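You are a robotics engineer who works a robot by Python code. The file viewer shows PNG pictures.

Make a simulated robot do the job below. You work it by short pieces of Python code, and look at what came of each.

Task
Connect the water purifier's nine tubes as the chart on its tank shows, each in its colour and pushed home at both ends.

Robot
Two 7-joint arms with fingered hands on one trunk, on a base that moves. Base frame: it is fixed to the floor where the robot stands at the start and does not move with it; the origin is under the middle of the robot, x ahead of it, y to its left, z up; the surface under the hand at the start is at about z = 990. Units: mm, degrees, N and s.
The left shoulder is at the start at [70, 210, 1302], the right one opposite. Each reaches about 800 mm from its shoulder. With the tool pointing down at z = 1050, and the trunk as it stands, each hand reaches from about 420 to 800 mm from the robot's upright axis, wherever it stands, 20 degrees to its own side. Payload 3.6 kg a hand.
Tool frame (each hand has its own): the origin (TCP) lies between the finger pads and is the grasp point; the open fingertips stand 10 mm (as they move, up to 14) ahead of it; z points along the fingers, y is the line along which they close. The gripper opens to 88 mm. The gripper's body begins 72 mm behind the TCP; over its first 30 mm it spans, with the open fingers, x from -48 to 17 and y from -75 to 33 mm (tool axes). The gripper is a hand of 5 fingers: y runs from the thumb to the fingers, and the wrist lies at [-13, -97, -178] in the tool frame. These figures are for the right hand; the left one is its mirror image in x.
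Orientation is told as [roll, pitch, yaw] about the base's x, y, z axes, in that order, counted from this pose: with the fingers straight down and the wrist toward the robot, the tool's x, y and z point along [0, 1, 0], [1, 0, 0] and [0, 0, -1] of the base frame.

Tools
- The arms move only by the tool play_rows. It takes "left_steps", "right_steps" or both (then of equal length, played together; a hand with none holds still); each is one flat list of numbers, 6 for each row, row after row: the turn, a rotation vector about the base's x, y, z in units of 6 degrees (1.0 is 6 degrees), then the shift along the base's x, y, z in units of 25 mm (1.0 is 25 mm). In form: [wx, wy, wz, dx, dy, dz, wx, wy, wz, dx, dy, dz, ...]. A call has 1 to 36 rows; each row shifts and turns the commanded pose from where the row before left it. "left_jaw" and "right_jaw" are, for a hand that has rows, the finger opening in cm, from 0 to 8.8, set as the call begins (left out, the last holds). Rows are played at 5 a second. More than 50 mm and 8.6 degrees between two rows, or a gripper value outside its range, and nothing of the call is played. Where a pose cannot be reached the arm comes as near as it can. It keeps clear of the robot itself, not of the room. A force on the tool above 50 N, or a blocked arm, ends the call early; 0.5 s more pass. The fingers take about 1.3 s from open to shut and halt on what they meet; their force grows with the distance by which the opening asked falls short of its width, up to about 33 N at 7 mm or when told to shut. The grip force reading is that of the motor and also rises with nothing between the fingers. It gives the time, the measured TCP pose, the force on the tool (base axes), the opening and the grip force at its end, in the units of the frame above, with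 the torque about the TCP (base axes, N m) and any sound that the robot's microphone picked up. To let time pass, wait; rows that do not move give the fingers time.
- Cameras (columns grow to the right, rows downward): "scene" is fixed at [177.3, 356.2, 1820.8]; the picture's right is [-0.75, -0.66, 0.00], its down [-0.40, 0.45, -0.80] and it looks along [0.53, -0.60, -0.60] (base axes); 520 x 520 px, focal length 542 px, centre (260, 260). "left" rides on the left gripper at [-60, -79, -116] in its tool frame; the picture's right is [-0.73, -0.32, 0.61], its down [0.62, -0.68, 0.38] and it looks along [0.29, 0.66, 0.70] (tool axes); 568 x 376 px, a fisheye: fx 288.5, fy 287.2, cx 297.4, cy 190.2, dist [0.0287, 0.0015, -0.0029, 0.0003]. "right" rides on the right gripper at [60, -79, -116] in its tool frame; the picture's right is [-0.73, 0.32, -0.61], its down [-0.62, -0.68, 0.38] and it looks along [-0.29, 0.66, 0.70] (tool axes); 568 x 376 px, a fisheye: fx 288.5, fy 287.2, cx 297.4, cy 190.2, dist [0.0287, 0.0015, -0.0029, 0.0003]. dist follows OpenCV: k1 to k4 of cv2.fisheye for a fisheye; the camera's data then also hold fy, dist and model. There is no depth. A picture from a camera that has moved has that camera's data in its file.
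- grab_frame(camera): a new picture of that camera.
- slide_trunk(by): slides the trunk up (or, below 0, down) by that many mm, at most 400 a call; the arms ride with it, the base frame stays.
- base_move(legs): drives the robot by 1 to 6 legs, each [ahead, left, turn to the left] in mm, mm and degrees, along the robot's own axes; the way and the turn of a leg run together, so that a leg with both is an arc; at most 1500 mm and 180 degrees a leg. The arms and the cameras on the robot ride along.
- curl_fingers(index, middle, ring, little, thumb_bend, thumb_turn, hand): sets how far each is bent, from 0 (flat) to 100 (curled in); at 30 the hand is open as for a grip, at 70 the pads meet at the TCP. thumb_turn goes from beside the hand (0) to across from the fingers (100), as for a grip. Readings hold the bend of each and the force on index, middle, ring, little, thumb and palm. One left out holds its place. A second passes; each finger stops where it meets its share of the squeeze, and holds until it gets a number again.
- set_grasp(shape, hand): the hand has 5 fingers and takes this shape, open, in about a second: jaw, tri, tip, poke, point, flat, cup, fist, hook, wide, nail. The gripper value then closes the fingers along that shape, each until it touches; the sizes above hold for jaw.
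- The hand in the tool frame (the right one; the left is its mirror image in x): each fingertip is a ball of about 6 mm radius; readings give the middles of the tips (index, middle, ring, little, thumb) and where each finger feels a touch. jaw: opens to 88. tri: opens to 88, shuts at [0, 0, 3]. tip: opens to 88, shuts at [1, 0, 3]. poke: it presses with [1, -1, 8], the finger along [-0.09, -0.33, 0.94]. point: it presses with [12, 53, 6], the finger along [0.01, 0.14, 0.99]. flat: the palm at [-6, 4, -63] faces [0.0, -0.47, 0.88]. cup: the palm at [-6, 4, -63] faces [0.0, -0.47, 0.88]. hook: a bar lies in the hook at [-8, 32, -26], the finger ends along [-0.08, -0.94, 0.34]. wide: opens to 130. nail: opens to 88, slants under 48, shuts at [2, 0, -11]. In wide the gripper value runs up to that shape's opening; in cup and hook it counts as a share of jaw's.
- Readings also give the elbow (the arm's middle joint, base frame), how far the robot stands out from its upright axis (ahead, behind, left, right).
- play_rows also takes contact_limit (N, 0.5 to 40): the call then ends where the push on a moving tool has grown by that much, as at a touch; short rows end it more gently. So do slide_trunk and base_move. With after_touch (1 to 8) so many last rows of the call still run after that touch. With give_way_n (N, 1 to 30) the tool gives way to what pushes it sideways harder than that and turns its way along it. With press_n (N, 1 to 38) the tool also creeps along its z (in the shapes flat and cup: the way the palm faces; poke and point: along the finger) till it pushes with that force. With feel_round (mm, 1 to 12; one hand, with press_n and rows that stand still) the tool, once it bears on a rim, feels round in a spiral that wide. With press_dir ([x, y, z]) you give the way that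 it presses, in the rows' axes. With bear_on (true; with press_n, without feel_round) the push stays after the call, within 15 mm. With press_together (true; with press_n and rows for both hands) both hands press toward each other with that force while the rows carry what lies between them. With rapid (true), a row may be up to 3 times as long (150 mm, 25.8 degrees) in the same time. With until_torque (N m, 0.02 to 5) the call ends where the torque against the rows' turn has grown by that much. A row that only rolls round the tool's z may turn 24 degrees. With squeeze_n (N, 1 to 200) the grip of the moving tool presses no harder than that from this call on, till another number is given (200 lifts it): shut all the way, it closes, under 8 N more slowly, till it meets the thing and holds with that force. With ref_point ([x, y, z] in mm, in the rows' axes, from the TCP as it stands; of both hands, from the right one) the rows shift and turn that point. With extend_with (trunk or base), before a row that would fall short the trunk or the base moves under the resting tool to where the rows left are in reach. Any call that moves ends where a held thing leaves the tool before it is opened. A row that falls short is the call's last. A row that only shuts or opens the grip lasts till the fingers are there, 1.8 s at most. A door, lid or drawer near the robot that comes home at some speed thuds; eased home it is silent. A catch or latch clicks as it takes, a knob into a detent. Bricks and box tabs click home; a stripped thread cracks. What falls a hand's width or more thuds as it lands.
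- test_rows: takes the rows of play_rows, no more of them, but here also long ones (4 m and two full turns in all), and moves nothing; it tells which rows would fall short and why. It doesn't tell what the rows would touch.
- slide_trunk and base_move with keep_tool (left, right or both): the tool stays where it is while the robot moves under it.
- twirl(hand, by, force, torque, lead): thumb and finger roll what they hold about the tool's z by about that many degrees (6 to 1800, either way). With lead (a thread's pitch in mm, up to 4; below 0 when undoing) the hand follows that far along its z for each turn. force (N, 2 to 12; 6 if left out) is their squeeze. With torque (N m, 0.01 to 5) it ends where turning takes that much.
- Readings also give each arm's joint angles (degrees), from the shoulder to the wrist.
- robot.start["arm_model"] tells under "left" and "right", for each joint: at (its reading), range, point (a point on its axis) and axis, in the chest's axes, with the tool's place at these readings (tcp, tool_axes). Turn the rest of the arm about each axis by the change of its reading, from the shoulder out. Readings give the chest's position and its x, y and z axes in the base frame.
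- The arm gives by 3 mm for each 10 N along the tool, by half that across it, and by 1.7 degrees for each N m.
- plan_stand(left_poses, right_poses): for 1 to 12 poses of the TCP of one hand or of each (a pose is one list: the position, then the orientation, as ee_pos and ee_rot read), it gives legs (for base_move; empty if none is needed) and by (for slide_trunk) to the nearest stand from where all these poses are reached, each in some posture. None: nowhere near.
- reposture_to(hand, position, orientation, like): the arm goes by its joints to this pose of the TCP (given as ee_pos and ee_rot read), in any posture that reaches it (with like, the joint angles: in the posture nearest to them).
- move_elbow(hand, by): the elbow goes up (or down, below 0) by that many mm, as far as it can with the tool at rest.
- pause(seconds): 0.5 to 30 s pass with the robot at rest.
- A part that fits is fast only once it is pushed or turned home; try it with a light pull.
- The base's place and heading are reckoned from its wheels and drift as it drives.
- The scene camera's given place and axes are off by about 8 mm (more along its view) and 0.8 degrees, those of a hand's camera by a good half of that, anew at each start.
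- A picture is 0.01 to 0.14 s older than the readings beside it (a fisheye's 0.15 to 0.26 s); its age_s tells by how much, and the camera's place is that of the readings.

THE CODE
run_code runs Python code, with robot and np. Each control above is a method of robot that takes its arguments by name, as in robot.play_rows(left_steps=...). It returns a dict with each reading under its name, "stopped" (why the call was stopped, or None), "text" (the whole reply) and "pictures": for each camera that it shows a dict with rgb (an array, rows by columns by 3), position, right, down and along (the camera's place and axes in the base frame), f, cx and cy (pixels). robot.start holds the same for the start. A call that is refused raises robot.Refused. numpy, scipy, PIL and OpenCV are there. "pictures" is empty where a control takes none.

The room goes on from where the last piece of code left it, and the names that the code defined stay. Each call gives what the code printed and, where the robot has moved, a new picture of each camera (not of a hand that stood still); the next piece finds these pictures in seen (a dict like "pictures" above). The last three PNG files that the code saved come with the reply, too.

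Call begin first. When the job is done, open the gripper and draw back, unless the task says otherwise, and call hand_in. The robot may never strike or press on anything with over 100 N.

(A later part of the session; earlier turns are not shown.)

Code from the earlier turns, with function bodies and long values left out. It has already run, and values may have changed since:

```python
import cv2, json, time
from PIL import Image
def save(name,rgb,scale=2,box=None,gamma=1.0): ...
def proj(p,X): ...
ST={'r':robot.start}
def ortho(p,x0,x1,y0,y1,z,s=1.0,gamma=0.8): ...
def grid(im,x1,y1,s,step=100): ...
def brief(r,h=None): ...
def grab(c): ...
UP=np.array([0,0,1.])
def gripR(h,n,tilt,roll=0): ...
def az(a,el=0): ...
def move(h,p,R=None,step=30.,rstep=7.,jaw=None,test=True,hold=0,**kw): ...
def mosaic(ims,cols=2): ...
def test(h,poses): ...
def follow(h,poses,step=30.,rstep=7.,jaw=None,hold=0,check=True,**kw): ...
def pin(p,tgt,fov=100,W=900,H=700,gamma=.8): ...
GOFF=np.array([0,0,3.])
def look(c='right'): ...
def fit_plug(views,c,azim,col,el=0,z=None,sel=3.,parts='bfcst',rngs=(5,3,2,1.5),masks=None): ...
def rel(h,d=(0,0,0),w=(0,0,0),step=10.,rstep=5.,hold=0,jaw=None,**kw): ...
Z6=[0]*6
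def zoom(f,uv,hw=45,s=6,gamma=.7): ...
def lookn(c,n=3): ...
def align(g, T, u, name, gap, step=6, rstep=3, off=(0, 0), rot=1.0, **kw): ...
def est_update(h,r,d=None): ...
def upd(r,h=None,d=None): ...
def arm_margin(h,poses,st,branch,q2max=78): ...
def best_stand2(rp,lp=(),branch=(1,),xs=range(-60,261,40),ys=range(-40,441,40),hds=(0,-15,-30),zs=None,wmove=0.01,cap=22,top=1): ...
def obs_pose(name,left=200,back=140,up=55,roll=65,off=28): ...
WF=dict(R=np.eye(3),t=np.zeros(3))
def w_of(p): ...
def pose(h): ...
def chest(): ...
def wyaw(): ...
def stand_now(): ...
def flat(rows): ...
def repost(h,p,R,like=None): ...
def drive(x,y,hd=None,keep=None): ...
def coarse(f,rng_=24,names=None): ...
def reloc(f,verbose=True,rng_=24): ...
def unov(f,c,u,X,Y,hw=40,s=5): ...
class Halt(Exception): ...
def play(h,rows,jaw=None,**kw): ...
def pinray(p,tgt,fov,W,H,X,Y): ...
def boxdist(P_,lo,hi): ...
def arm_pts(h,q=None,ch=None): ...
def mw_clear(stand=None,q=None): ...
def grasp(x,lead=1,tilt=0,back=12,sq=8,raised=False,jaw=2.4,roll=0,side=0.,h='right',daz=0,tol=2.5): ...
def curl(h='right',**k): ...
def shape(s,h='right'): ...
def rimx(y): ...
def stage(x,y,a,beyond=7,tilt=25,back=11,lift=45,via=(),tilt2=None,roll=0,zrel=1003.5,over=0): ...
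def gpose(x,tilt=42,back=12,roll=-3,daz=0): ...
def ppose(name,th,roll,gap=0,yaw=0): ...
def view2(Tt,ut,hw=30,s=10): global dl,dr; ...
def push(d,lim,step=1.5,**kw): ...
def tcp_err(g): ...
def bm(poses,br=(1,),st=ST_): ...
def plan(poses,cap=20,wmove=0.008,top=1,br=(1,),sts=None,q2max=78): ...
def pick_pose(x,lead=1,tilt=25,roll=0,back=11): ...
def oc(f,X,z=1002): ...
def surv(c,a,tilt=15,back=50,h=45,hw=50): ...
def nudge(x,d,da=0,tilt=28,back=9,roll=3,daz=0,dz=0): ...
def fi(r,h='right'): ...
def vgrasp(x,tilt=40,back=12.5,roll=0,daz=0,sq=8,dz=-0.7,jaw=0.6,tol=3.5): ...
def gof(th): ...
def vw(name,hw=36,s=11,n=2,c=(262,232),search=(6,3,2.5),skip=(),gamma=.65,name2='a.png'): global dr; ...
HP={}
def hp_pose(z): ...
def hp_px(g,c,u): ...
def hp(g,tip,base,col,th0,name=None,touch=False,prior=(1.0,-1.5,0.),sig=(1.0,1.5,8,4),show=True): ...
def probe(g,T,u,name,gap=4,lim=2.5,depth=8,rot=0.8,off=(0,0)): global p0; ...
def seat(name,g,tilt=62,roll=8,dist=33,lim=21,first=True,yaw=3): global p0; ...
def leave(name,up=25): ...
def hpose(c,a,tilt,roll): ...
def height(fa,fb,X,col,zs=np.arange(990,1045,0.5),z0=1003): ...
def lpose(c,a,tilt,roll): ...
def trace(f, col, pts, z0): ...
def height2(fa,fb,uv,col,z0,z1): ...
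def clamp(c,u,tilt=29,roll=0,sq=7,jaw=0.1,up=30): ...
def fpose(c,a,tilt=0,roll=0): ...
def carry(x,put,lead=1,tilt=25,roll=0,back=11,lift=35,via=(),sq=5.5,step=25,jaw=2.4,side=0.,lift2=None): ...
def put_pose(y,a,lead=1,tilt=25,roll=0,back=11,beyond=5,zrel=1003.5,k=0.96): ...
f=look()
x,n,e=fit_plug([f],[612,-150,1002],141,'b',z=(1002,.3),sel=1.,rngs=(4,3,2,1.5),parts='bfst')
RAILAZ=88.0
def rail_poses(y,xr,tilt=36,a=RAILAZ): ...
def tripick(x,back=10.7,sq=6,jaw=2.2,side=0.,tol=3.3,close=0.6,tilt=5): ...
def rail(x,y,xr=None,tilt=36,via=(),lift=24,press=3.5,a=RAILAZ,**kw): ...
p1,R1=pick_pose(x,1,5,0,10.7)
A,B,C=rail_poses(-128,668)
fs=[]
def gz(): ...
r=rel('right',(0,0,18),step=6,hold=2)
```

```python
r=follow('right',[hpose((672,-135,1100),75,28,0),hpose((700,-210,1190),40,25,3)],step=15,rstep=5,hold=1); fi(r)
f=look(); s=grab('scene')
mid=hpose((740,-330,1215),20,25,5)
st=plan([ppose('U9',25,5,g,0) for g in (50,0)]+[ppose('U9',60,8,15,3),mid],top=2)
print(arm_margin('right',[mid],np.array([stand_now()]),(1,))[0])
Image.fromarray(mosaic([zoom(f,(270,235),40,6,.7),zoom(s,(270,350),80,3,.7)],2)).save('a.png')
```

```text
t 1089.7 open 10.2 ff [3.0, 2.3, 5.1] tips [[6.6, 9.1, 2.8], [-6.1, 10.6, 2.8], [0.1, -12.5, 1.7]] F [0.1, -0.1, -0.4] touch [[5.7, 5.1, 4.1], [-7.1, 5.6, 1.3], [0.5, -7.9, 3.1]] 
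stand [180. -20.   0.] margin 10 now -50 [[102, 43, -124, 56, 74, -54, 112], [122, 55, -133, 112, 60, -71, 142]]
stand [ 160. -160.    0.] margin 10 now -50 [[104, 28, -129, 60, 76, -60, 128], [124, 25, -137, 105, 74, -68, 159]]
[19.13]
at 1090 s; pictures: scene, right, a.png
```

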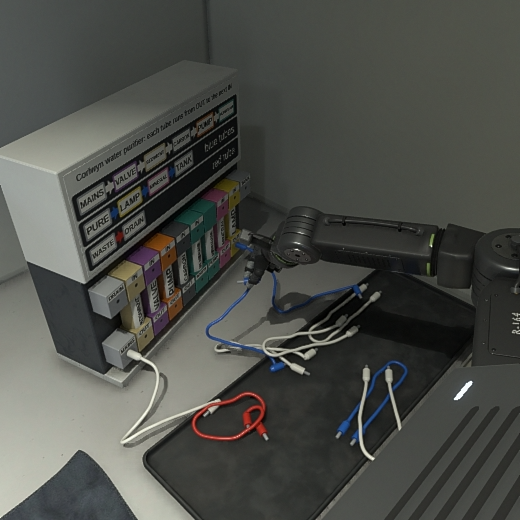

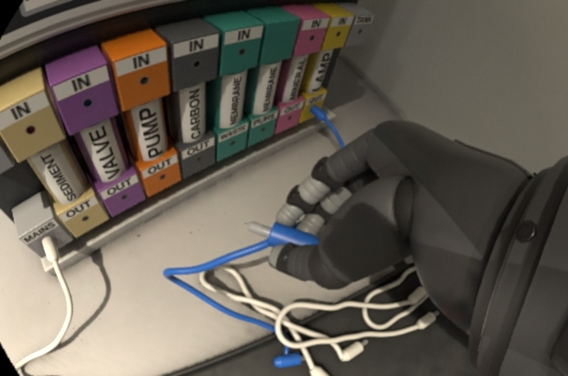

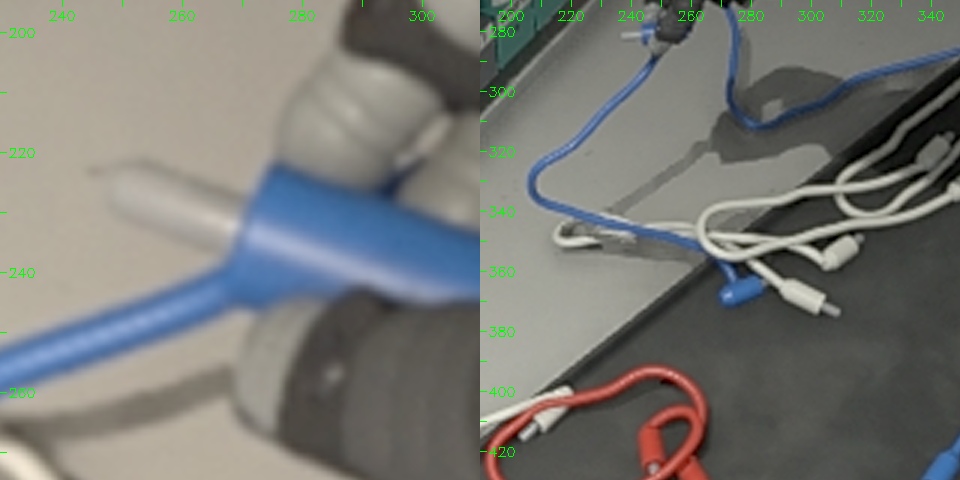

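```python
PU=[ppose('U9',25,5,g,0) for g in (50,0)]+[ppose('U9',60,8,15,3)]
st=plan(PU,top=3,q2max=95)
for c in ((760,-330,1215),(780,-280,1215),(760,-260,1200),(800,-330,1200)):
    m=hpose(c,22,25,8); t,q=arm_margin('right',[m],np.array([stand_now(),st]),(1,),100); print(c,t.round(),q[0].round().tolist())
```

```text
stand [200. 100.  15.] margin 27 now -50 [[105, 76, -120, 55, 73, -50, 92], [22, 76, -24, 64, 36, -31, 129]]
stand [200.  80.  15.] margin 25 now -50 [[91, 78, -99, 60, 64, -56, 95], [20, 77, -25, 69, 32, -34, 135]]
stand [180.  60.  15.] margin 24 now -50 [[106, 72, -123, 57, 71, -52, 99], [26, 71, -23, 67, 29, -38, 130]]
(760, -330, 1215) [ 31. -50.] [[103.0, 71.0, -115.0, 42.0, 88.0, -50.0, 69.0], [101.0, 101.0, -101.0, 110.0, 56.0, -72.0, 107.0]]
(780, -280, 1215) [26. 13.] [[97.0, 70.0, -103.0, 49.0, 76.0, -55.0, 79.0], [18.0, 99.0, -25.0, 111.0, 59.0, -68.0, 121.0]]
(760, -260, 1200) [26. 12.] [[101.0, 75.0, -110.0, 63.0, 72.0, -55.0, 89.0], [22.0, 100.0, -32.0, 117.0, 56.0, -69.0, 127.0]]
(800, -330, 1200) [-50.  17.] [[79.0, 51.0, -19.0, 11.0, 26.0, -56.0, 47.0], [39.0, 95.0, -46.0, 101.0, 59.0, -64.0, 110.0]]
at 1090 s; pictures: none, as the robot has not moved
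```

```python
r=follow('right',[hpose((785,-290,1215),22,25,8)],step=15,rstep=5,hold=1); fi(r)
r=drive(190,110,15,keep='right'); fi(r); brief(r,'right')
f=look(); g,d,obs=reloc(f); f=look()
p,R=ppose('U9',25,5,13+70,0); r=follow('right',[(p+UP*15,R)],step=12,rstep=4,hold=2); fi(r); brief(r,'right')
dr=np.zeros(6); g=vw('U9',c=(240,225),hw=70,s=6)
```

```text
t 1092.1 open 10.2 ff [2.8, 2.3, 5.0] tips [[6.6, 9.1, 2.8], [-6.1, 10.6, 2.8], [0.1, -12.5, 1.7]] F [-0.6, 0.3, -0.4] touch [[7.7, 4.9, 3.9], [-6.5, 5.5, 0.8], [-0.6, -8.2, 3.6]] 
base [ 188.1  109.3   14.9 1388.4] None
t 1096.5 open 10.2 ff [2.8, 2.3, 5.2] tips [[6.6, 9.1, 2.8], [-6.1, 10.6, 2.8], [0.1, -12.5, 1.7]] F [0.2, -0.3, -0.5] touch [[6.1, 4.9, 3.7], [-7.3, 5.8, 1.2], [0.6, -7.3, 2.7]] 
right pos [763.4, -313.6, 1217.3] rot [24.7, 8.0, -69.5] F [0.2, -0.3, -0.5] open 10.2 grip 5.6 q [40.9, 94.7, -44.3, 107.3, 58.1, -70.6, 114.1] elbow [383.6, -381.0, 1406.2]
stopped None base [178.7, 104.7, 13.3] out [486.0, 267.0, 561.0, 589.0] chest [186.1, 105.0, 1388.4]
reg right [0.66 1.51 0.29 0.03 0.06 0.14] {'L2': 0.07, 'L3': 0.09, 'L5': 0.28, 'L6': 0.15, 'L7': 0.06, 'U3': 0.1, 'U4': 0.09, 'U5': 0.02, 'U7': 0.05, 'U8': 0.06, 'U9': 0.02}
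t 1100.9 open 10.2 ff [2.8, 2.1, 5.0] tips [[6.6, 9.1, 2.8], [-6.1, 10.6, 2.8], [0.1, -12.5, 1.7]] F [0.61, -0.78, -0.53] touch [[5.4, 4.9, 3.8], [-7.3, 5.4, 1.1], [0.5, -8.0, 2.6]] 
right pos [814.9, -501.2, 1206.2] rot [25.0, 4.8, -79.0] F [-0.5, -0.5, 0.6] open 10.2 grip 6.1 q [45.3, 81.8, -39.4, 62.4, 55.8, -62.4, 85.5] elbow [427.4, -361.1, 1363.0]
stopped None base [178.6, 104.8, 13.3] out [493.0, 267.0, 560.0, 781.0] chest [186.5, 103.4, 1390.1]
reg right [0.07 0.13 0.98 0.27 0.26 0.18] {'L7': 0.03, 'U7': 0.03, 'U8': 0.03, 'U9': 0.01}
hole px [151.3 181.3]
at 1101 s; pictures: scene, right, left, a.png
```

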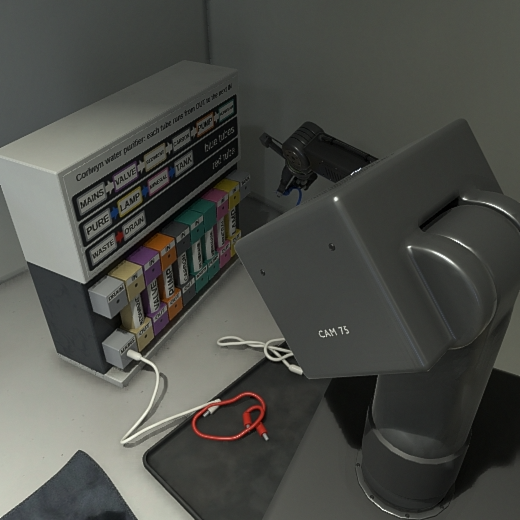

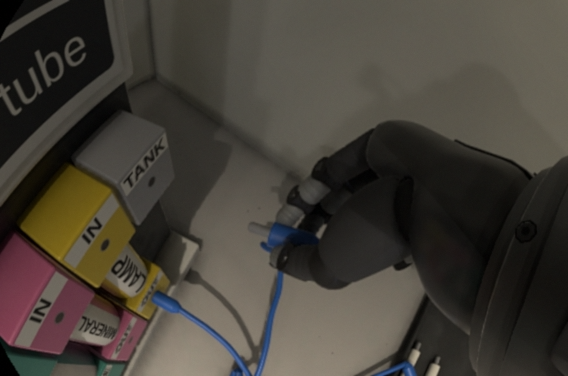

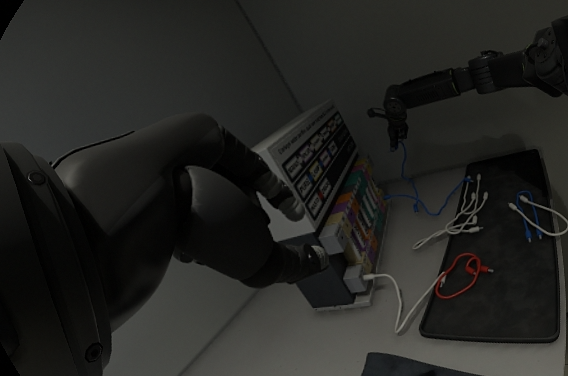

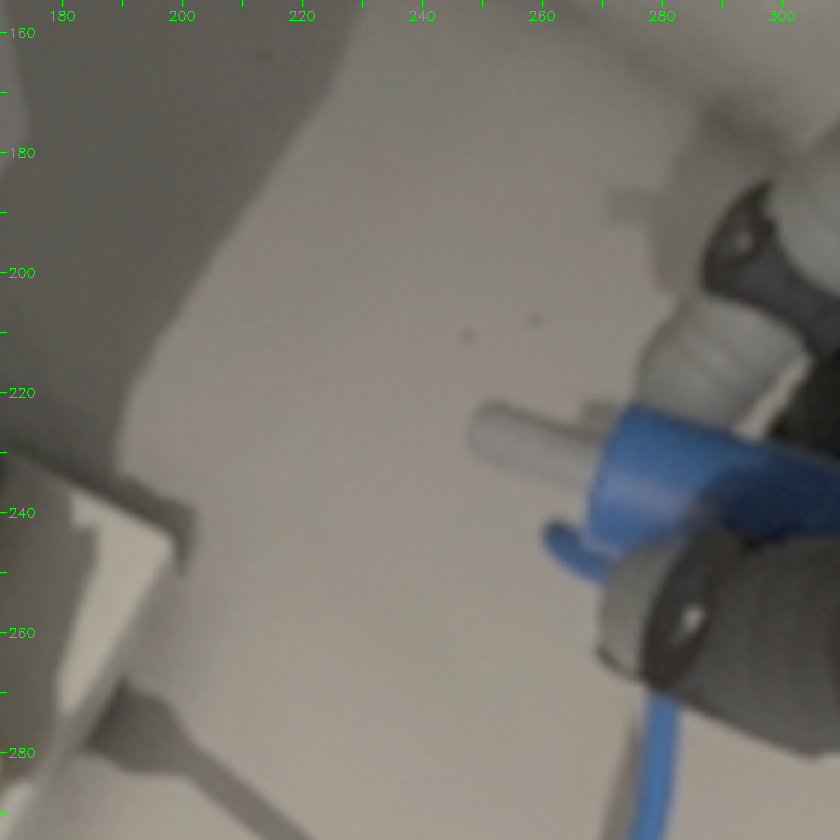

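```python
T,u=hp(g,(247.8,225.3),(270,232.8),'b',24,'U9',prior=(0.5,-2.2,0))
r=align(g,T,u,'U9',14,step=10,rstep=3); fi(r); brief(r,'right')
g=vw('U9',c=(245,225),hw=40,s=10)
```

```text
front,ey,ev,th,yaw [11.5 -0.  -3.6 26.7 -4.9] cost 2.2 nE 9 apex [247.9 225.3] base [269.8 232.8]
tip rel port (n,r,up): [-70.8   -3.87  11.26] axis az/el err [ 5.1 -1.4]
t 1102.8 open 10.2 ff [2.8, 2.2, 4.8] tips [[6.6, 9.1, 2.8], [-6.1, 10.6, 2.8], [0.1, -12.5, 1.7]] F [-0.04, -0.5, 0.1] touch [[6.1, 4.8, 3.6], [-7.2, 5.4, 2.4], [0.4, -7.5, 3.4]] 
right pos [869.9, -492.9, 1194.8] rot [26.4, 4.8, -84.1] F [0.3, 1.1, -0.3] open 10.2 grip 6.2 q [60.0, 65.5, -39.3, 43.6, 40.5, -64.0, 83.2] elbow [493.6, -314.3, 1339.7]
stopped None base [178.6, 104.8, 13.3] out [553.0, 267.0, 561.0, 783.0] chest [186.5, 103.7, 1390.1]
register: too few 0
hole px [223.2 219.3]
at 1103 s; pictures: scene, right, b.png, a.png
```

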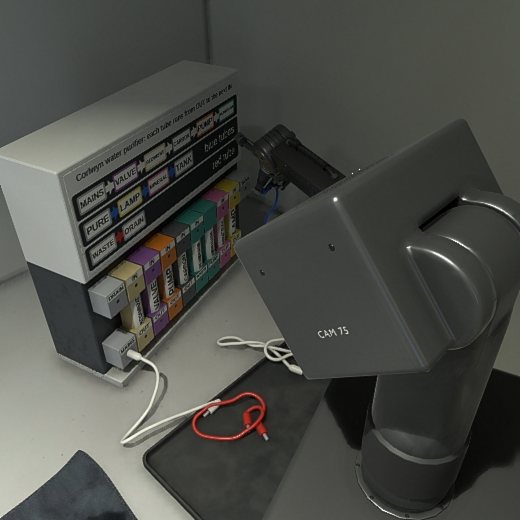

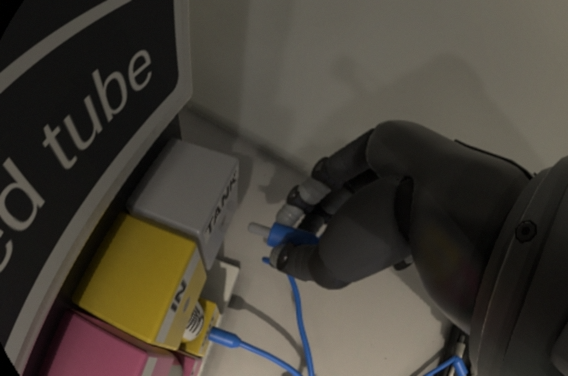

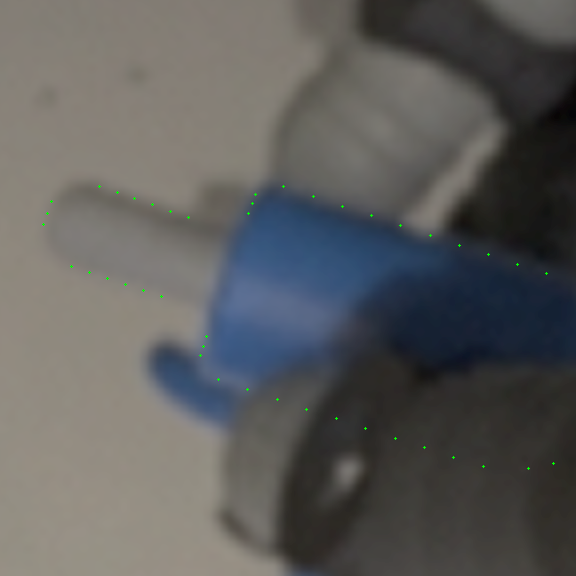

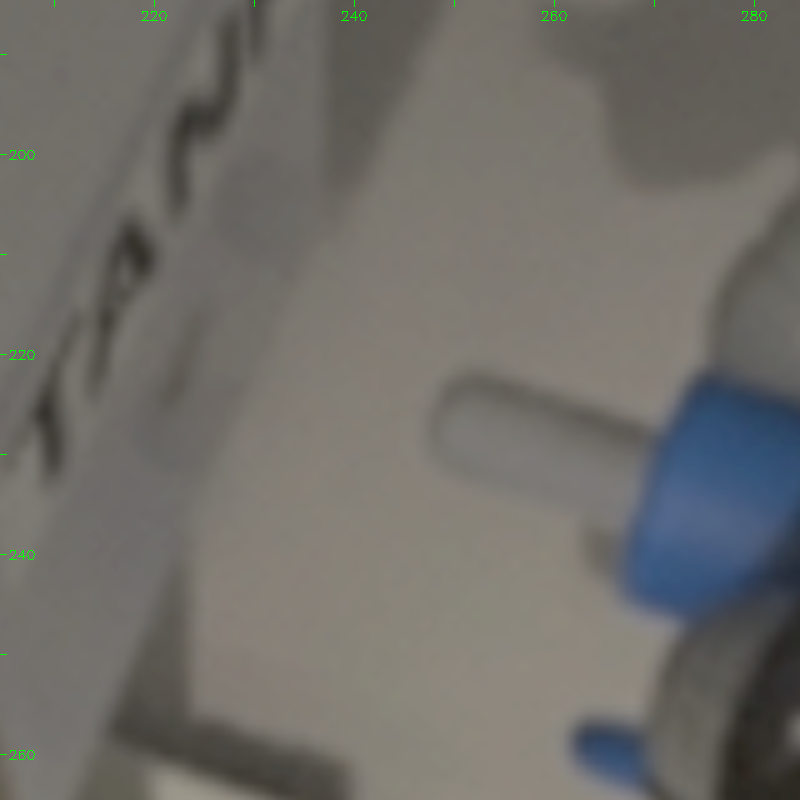

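```python
def cur(g): p,R=g['tcp']; return p+R@HP['Tt'],R@HP['ut']
T,u=cur(g); g=probe(g,T,u,'U9',off=(-0.4,0))
```

```text
adv 5.0 F(n,r,z) [-1.8 -0.9  0. ] ff [2.5, 2.5, 0.0, 0.0, 4.9, 0.1] stop 
t 1106.7 open 10.2 ff [2.5, 2.5, 4.9] tips [[7.2, 8.5, 2.9], [-6.1, 10.6, 2.8], [-0.8, -12.0, 2.1]] F [-1.9, 0.5, 0.0] touch [[6.3, 5.1, 4.1], [-7.0, 6.8, 1.2], [0.2, -8.3, 1.6]] stopped in row 12 (right 
register: too few 0
hole px [255.6 231.1]
at 1107 s; pictures: scene, right, a.png
```

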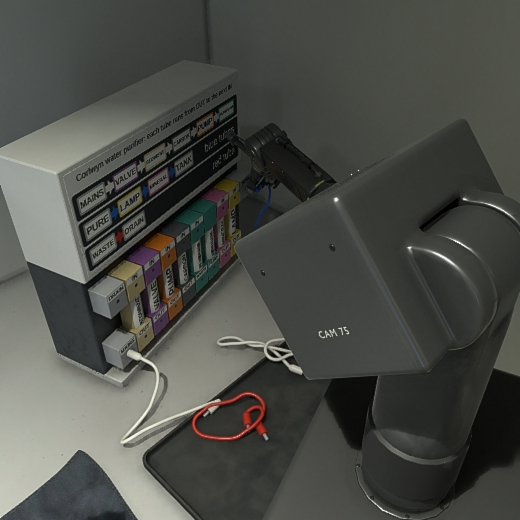

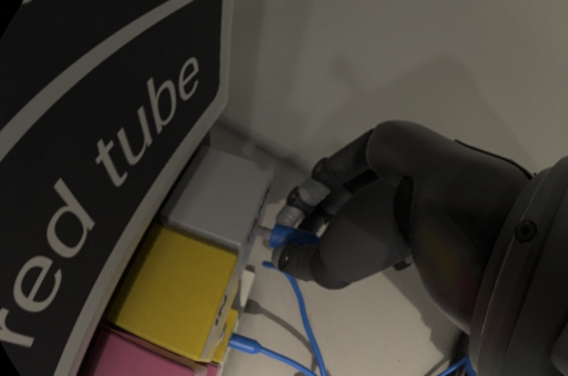

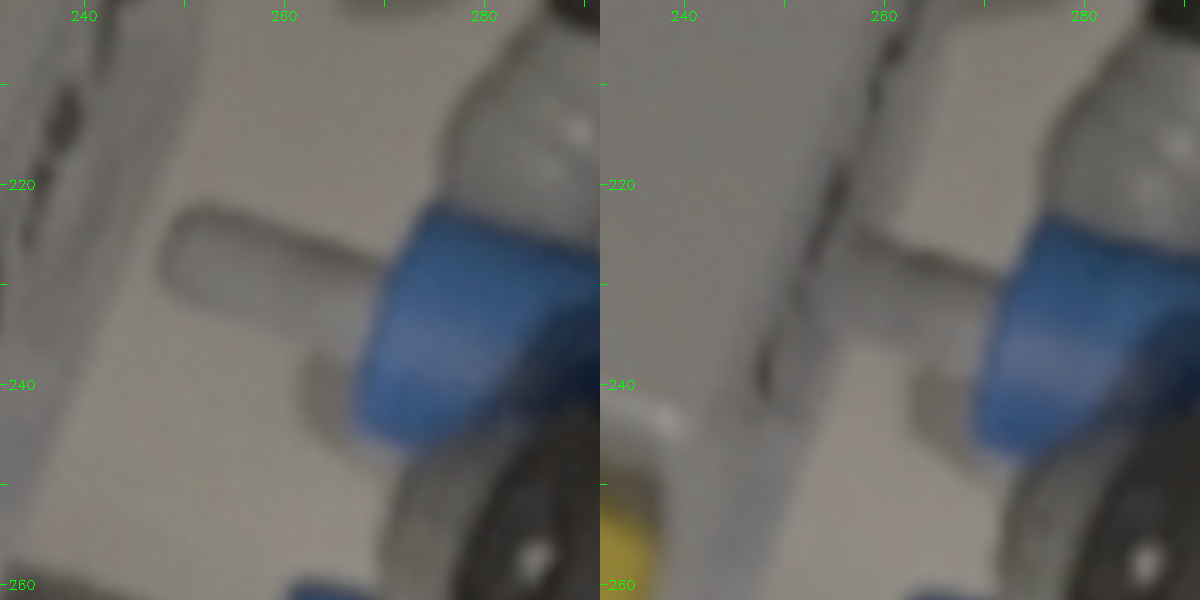

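```python
r=push(2,5,step=1.0)
ok=seat('U9',g)
if ok: g=leave('U9')
```

```text
adv 5.7 F(n,r,z) [-3.2  0.5 -1.1] ff [2.6, 2.5, 0.0, 0.0, 4.9, 0.1]  
err [-0.6  0.3  1.2]
adv 11.0 F(n,r,z) [-3.6  1.   0.5] ff [3.3, 2.2, 0.0, 0.1, 4.6, 0.0]  
t 1109.0 open 10.2 ff [3.3, 2.2, 4.6] tips [[7.2, 8.5, 2.9], [-6.1, 10.6, 2.8], [-2.5, -11.8, 1.7]] F [-3.3, -1.7, 0.5] touch [[6.1, 5.1, 4.1], [-7.0, 5.6, 1.8], [-2.6, -8.1, 2.2]] 
t 1117.8 open 3.7 ff [4.5, 5.8, 9.1] tips [[8.9, 7.5, 3.1], [-6.3, 4.3, 4.1], [0.7, -11.0, 2.4]] F [-1.03, -0.62, 0.17] touch [[5.6, 3.5, 5.0], [-3.5, 2.1, 6.4], [0.8, -6.6, 3.4]] 
HEARD snap
adv 6.7 F(n,r,z) [-17.2  -2.2   0. ] ff [5.7, 12.4, 0.0, 0.0, 8.4, 0.0]  snap
t 1120.4 open 0.3 ff [5.7, 12.4, 8.4] tips [[8.0, 8.5, 3.9], [-8.0, -3.7, -0.2], [-0.3, -6.8, 1.5]] F [-17.3, -1.1, 0.0] touch [[5.8, 6.6, 4.9], [-4.9, -1.4, 2.3], [-0.9, -3.5, 4.1]] 
SEATED U9
register: too few 1
at 1127 s; pictures: scene, right, a.png, b.png
```

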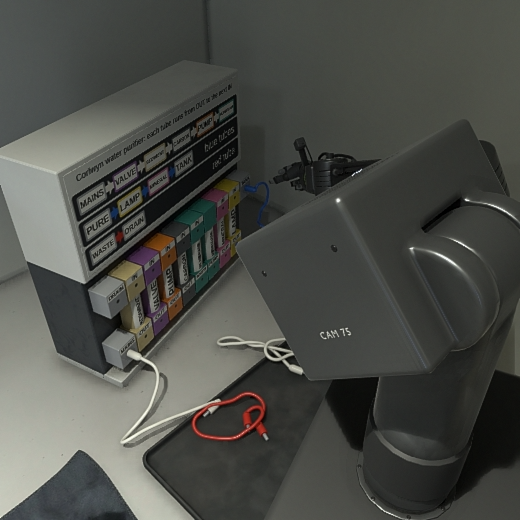

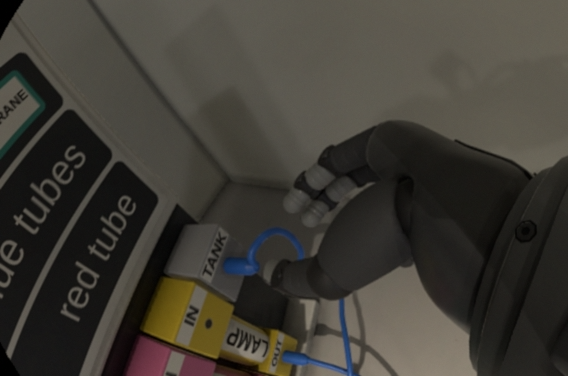

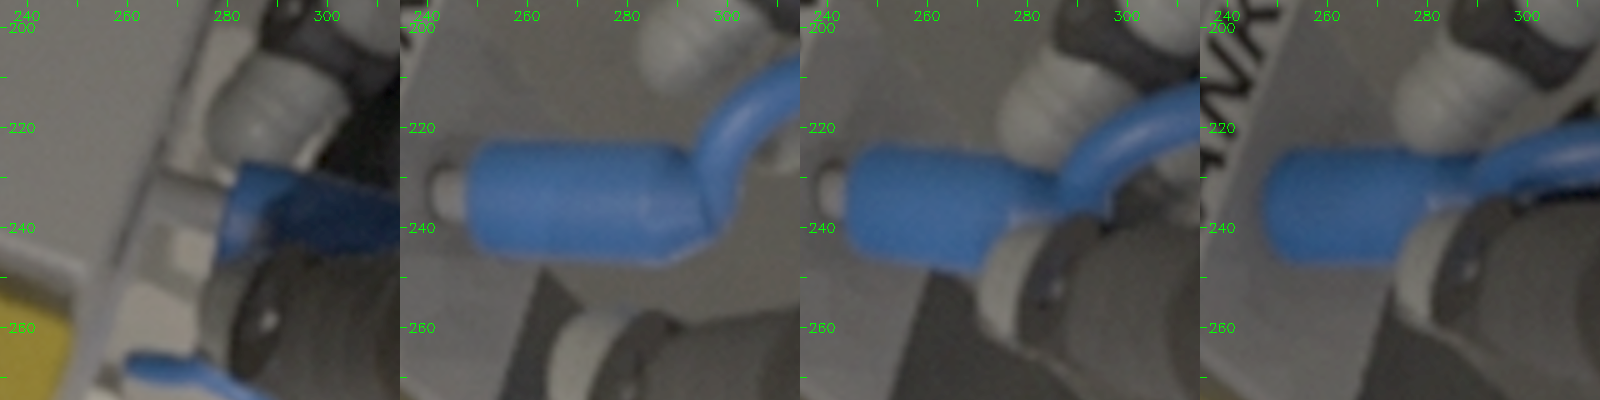

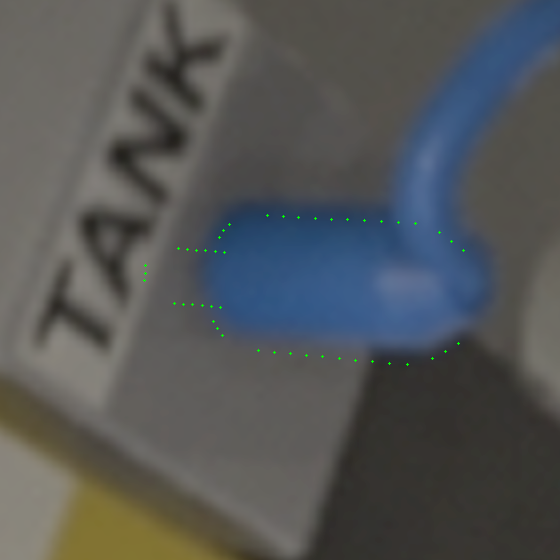

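```python
r=move('right',[760,-430,1220],gripR('right',az(20),30,10),hold=0)
r=move('right',[690,-420,1130],gripR('right',az(20),20,10),hold=2); f=lookn('right',2); brief(r,'right')
r=move('right',[690,-500,1110],gripR('right',az(50),10,15),hold=2); f1=lookn('right',2); brief(r,'right')
Image.fromarray(grid(ortho(f1,560,930,-620,-200,998,2.4,0.6),930,-200,2.4,50)).save('a.png')
Image.fromarray(pin(f,[830,-390,1050],80,1000,800,.6)).save('b.png')
```

```text
right pos [663.2, -440.5, 1129.9] rot [20.1, 10.2, -71.6] F [1.2, -0.1, 0.1] open 31.0 grip 0.1 q [-1.7, 120.9, -52.9, 101.3, 65.9, -18.9, 126.0] elbow [383.9, -347.1, 1526.8]
stopped None base [178.6, 104.8, 13.3] out [458.0, 267.0, 561.0, 698.0] chest [185.5, 103.4, 1389.5]
right pos [662.5, -521.1, 1108.6] rot [9.9, 14.7, -41.6] F [-0.7, 0.7, -0.2] open 31.0 grip 0.2 q [21.1, 101.9, -60.2, 66.1, 122.0, -37.3, 17.8] elbow [367.9, -382.7, 1432.5]
stopped None base [178.6, 104.8, 13.3] out [458.0, 267.0, 560.0, 785.0] chest [185.9, 103.7, 1387.8]
at 1135 s; pictures: scene, right, a.png, b.png
```

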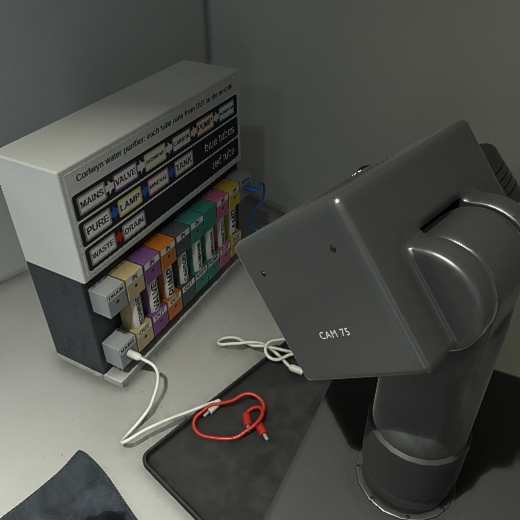

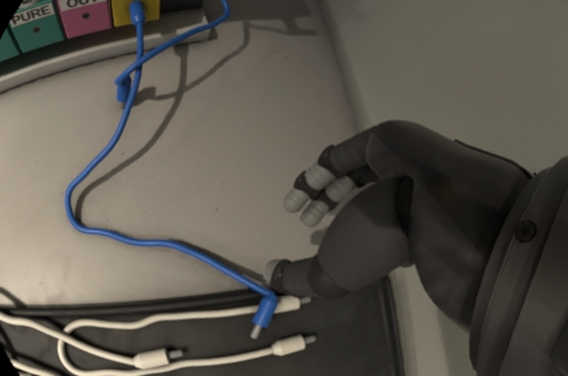

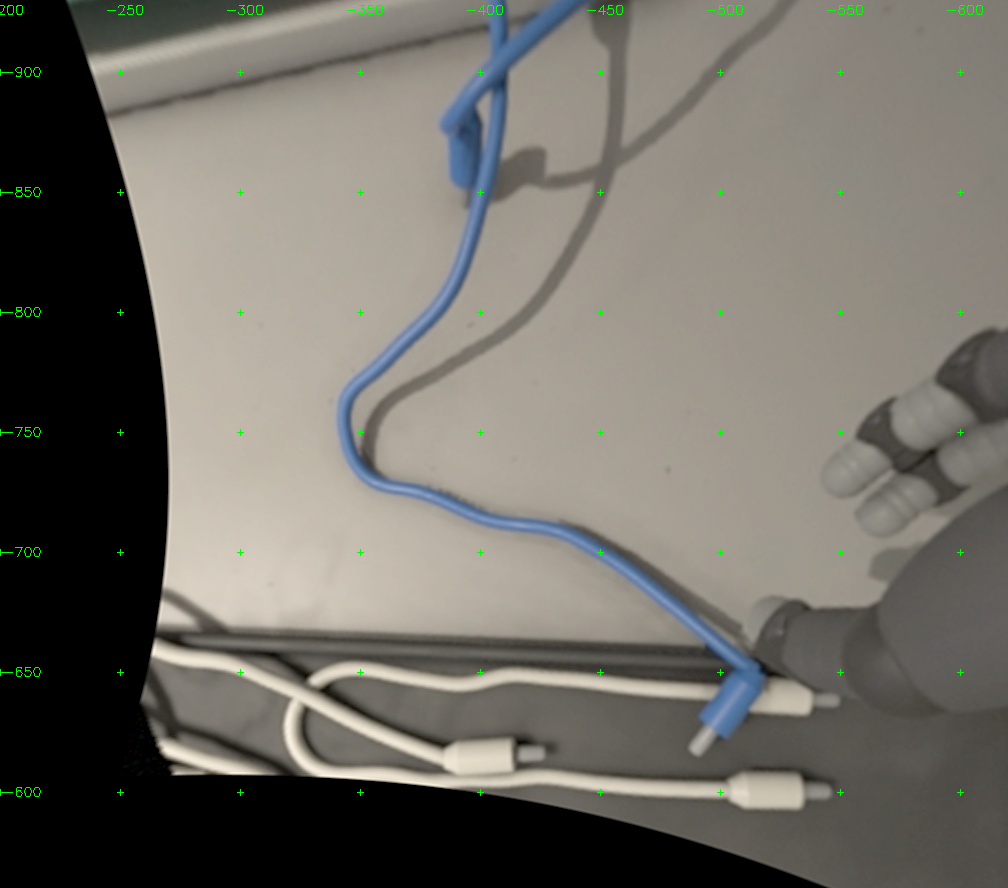

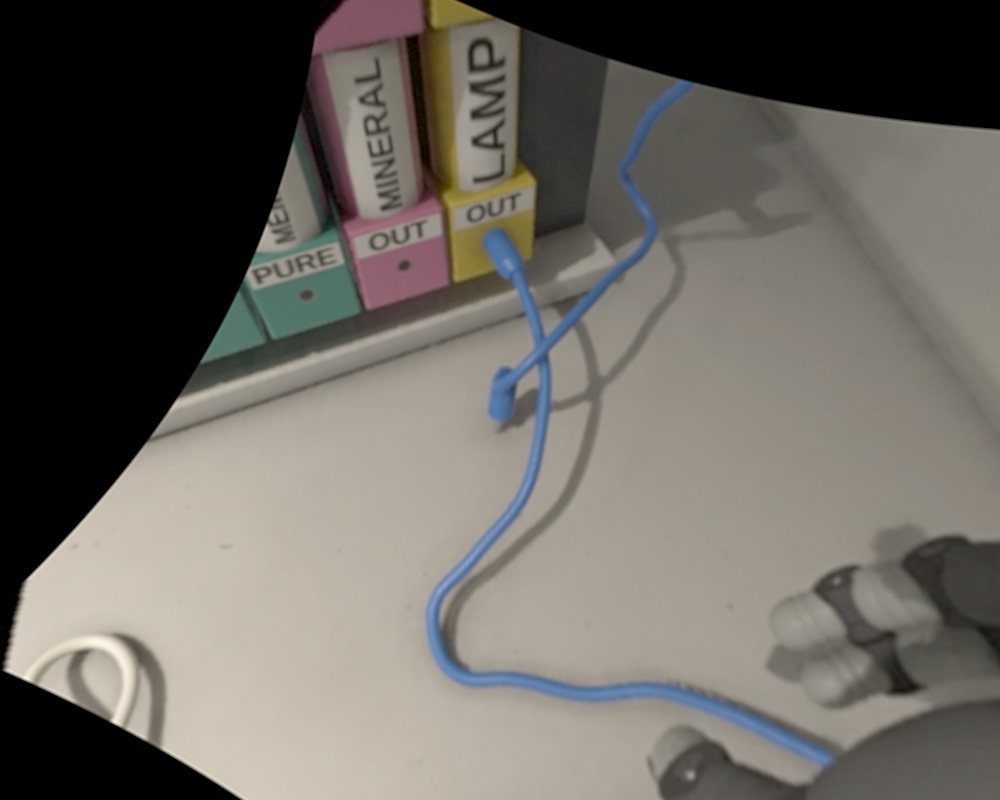

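```python
r=move('right',[790,-500,1130],gripR('right',az(25),35,25),hold=2); f2=lookn('right',2)
r=move('right',[770,-420,1120],gripR('right',az(5),40,0),hold=2); f3=lookn('right',2)
print(f2['position'].round(),f3['position'].round())
Image.fromarray(mosaic([zoom(v,proj(v,[885,-430,1080])[0],100,3,.6) for v in (f2,f3)],2)).save('a.png')
```

```text
[ 765. -490. 1280.] [ 733. -342. 1247.]
at 1140 s; pictures: scene, right, a.png
```

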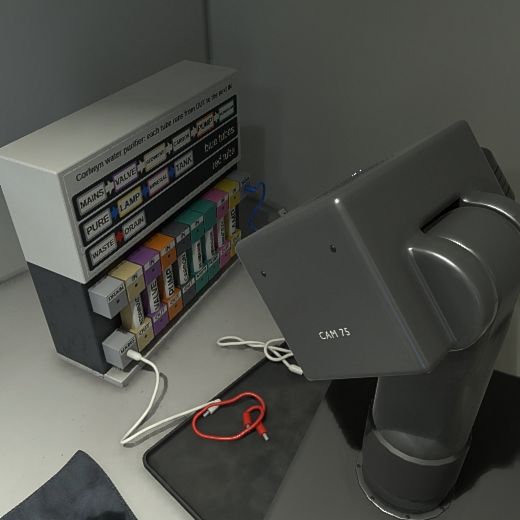

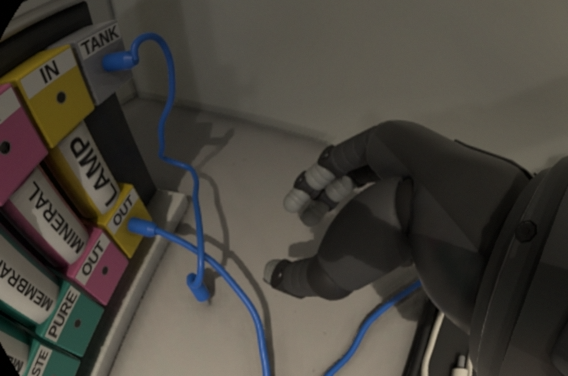

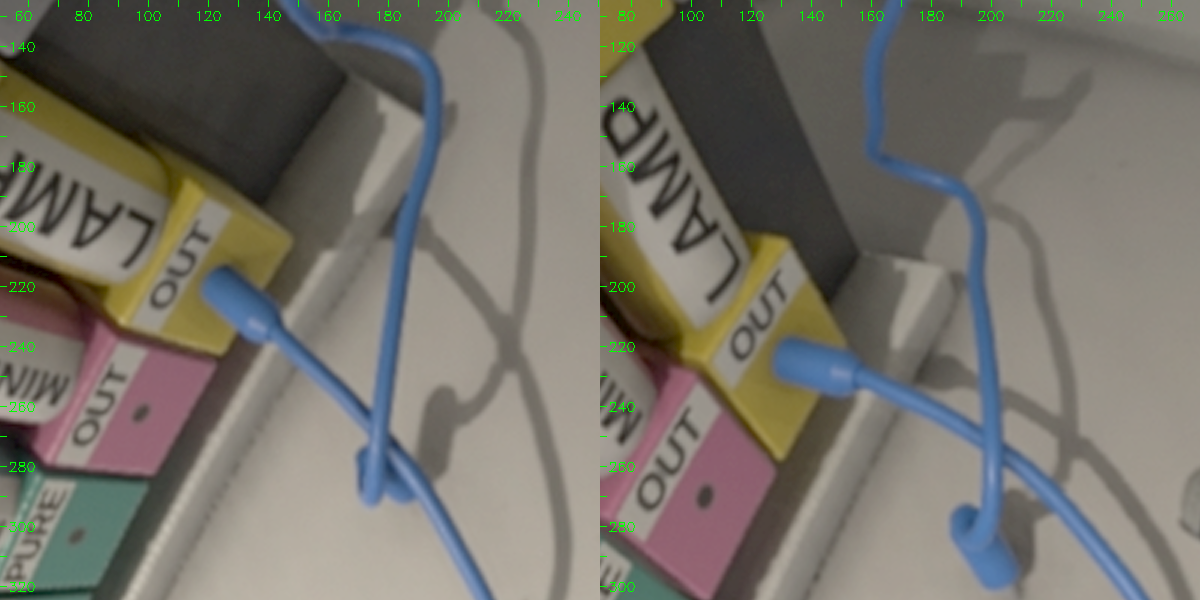

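```python
Q=[height2(f2,f3,np.array(uv,float),'b',1050,1110) for uv in ((192,185),(186,205),(183,230),(180,255))]; print(np.array(Q))
c=Q[1]; P1=hpose(c-UP*14,75,5,5); P2=hpose(c+[-15,-15,35],75,5,5); P3=hpose((790,-525,1075),70,5,5); P4=hpose((780,-530,1015),70,5,5)
print(test('right',[(P1[0]+UP*45,P1[1]),P1,P2,P3,P4]))
st=plan([P1,P2,P4],q2max=95,top=2)
```

```text
[[ 901.  -474.8 1052.2]
 [ 889.9 -458.9 1053.7]
 [ 874.3 -442.6 1054.9]
 [ 860.1 -426.3 1055. ]]
TEST: right hand would fall short: row 9, 10, 11 (row 9: the arm is stretched; short by 7.0 mm and 4.0 degrees; the last pose is in reach with the trunk moved by -100.0 mm; with extend_with the robot looks for a place from which the rows are in reach)
False
stand [200.   0.  15.] margin 37 now -50 [[76, 61, -110, 39, 115, -33, 3], [31, 82, -60, 62, 94, -29, 16]]
stand [200. -20.  15.] margin 40 now -50 [[73, 63, -100, 45, 100, -35, 14], [37, 83, -68, 67, 88, -28, 25]]
at 1140 s; pictures: scene
```

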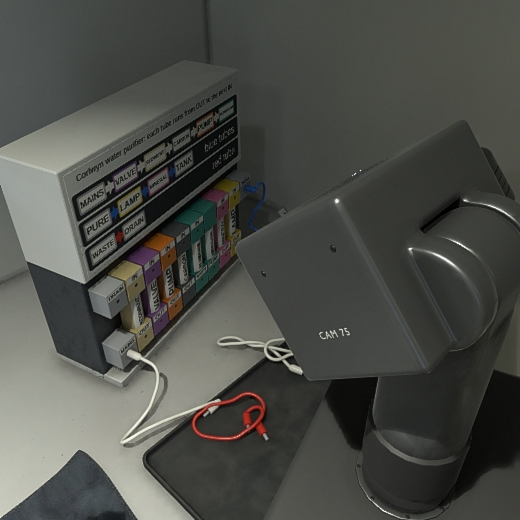

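```python
Q=[height2(f2,f1,np.array(uv,float),'b',1030,1110) for uv in ((192,185),(186,205),(183,230),(180,255))]; print(np.array(Q))
r=move('right',[760,-450,1120],gripR('right',az(40),20,5),hold=0)
r=drive(200,10,15,keep='right'); brief(r,'right')
r=play('right',[Z6],squeeze_n=200); shape('tip'); r=play('right',[Z6]*3,jaw=4.5)
r=move('right',[800,-440,1130],gripR('right',az(35),30,5),hold=2); f=lookn('right',2); g,d,obs=reloc(f); f=lookn('right',2); brief(r,'right')
im=f['rgb'].copy()
for X in Q: cv2.circle(im,tuple(proj(f,X)[0].round().astype(int).tolist()),1,(255,255,0),-1)
save('a.png',im,2,gamma=.6)
```

```text
[[ 900.8 -474.8 1052.4]
 [ 890.5 -458.8 1052.8]
 [ 871.9 -443.6 1059.8]
 [ 856.8 -428.4 1062.7]]
base [ 202.2   13.5   15.2 1391.3] None
right pos [730.8, -471.3, 1120.3] rot [19.9, 4.8, -51.9] F [0.7, 0.2, 0.2] open 31.0 grip 0.0 q [-2.3, 111.1, -39.5, 101.6, 53.5, -25.4, 115.7] elbow [399.9, -462.4, 1483.7]
stopped None base [189.9, 8.1, 13.4] out [457.0, 267.0, 561.0, 646.0] chest [193.5, 4.2, 1391.3]
reg right [-0. -0.  0.  0. -0.  0.] {'L5': 0.25, 'L6': 0.32, 'L7': 0.43, 'U7': 0.34, 'U8': 0.81}
right pos [773.9, -465.3, 1130.2] rot [29.8, 4.9, -56.9] F [-0.2, 0.6, -0.7] open 44.4 grip 0.0 q [2.1, 103.6, -36.1, 97.5, 49.5, -27.9, 121.9] elbow [397.6, -473.4, 1447.4]
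stopped None base [189.9, 8.1, 13.4] out [478.0, 267.0, 561.0, 645.0] chest [193.8, 4.6, 1391.3]
at 1149 s; pictures: scene, right, left, a.png
```

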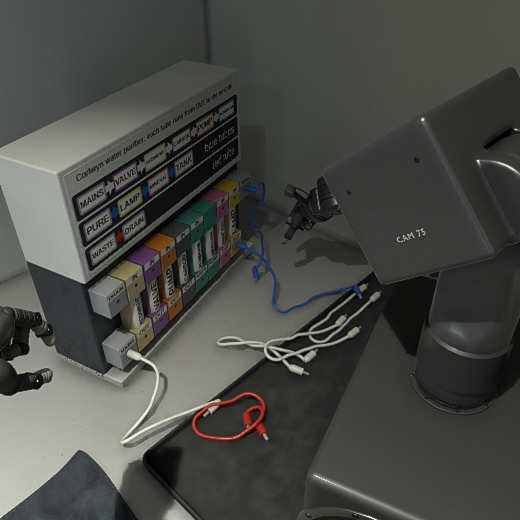

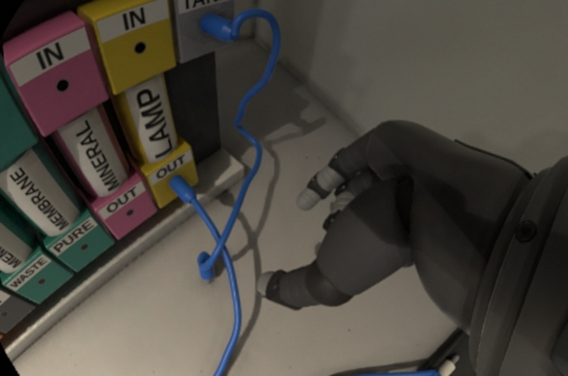

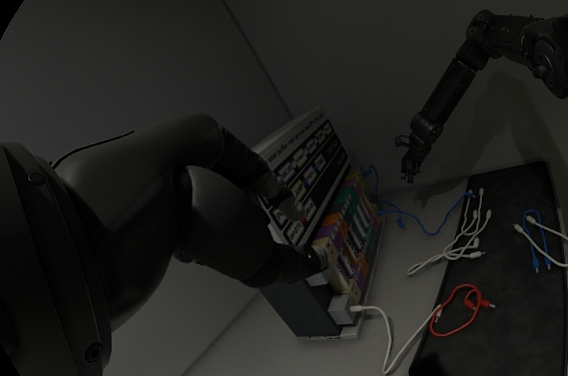

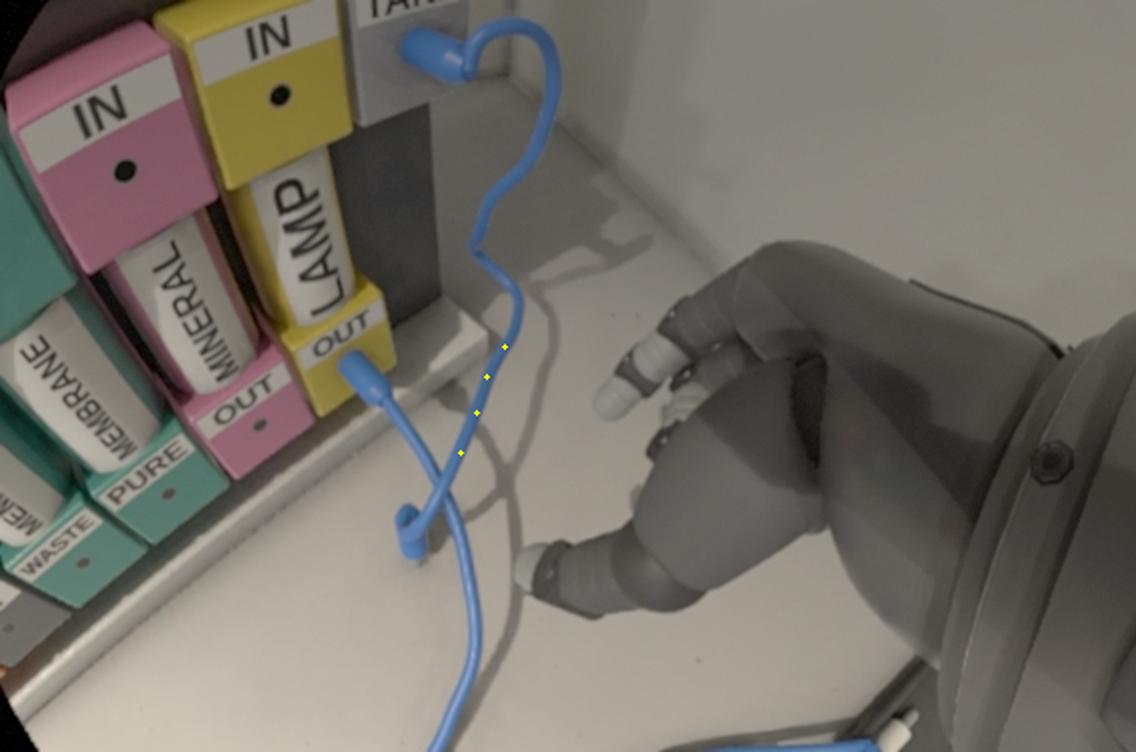

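```python
c=np.array([874.,-446,1059]); P1=hpose(c-UP*15,88,5,0); P2=hpose(c+[-12,-12,40],88,5,0); P3=hpose((790,-520,1085),80,5,3); P4=hpose((770,-525,1020),80,5,3)
assert test('right',[(P1[0]+[-25,0,50],P1[1]),P1,P2,P3,P4])
r=follow('right',[(P1[0]+[-25,0,50],P1[1]),(P1[0]+UP*30,P1[1])],step=15,hold=1); r=move('right',*P1,step=5,contact_limit=4); fs=[look()]
r=play('right',[Z6]*10,jaw=0.0,squeeze_n=5); fi(r); fs.append(look())
r=follow('right',[P2],step=6,hold=1); fs.append(look()); ss=[grab('scene')]
r=follow('right',[P3],step=8,hold=1); fs.append(look()); ss.append(grab('scene')); fi(r)
Image.fromarray(mosaic([zoom(v,(250,230),100,2,.6) for v in fs]+[zoom(s,(280,250),66,3,.6) for s in ss],3)).save('a.png')
```

```text
t 1157.4 open 0.2 ff [0.0, 0.1, 0.0] tips [[1.6, 2.3, 3.1], [-7.1, -2.9, -48.2], [-0.9, -5.4, 3.9]] F [-0.04, 0.07, 0.05] touch [] 
t 1163.4 open 0.2 ff [0.0, 0.0, 0.0] tips [[1.6, 2.3, 3.1], [-7.1, -2.9, -48.2], [0.3, -5.4, 2.9]] F [0.1, -0.4, -0.9] touch []
at 1163 s; pictures: scene, right, a.png
```

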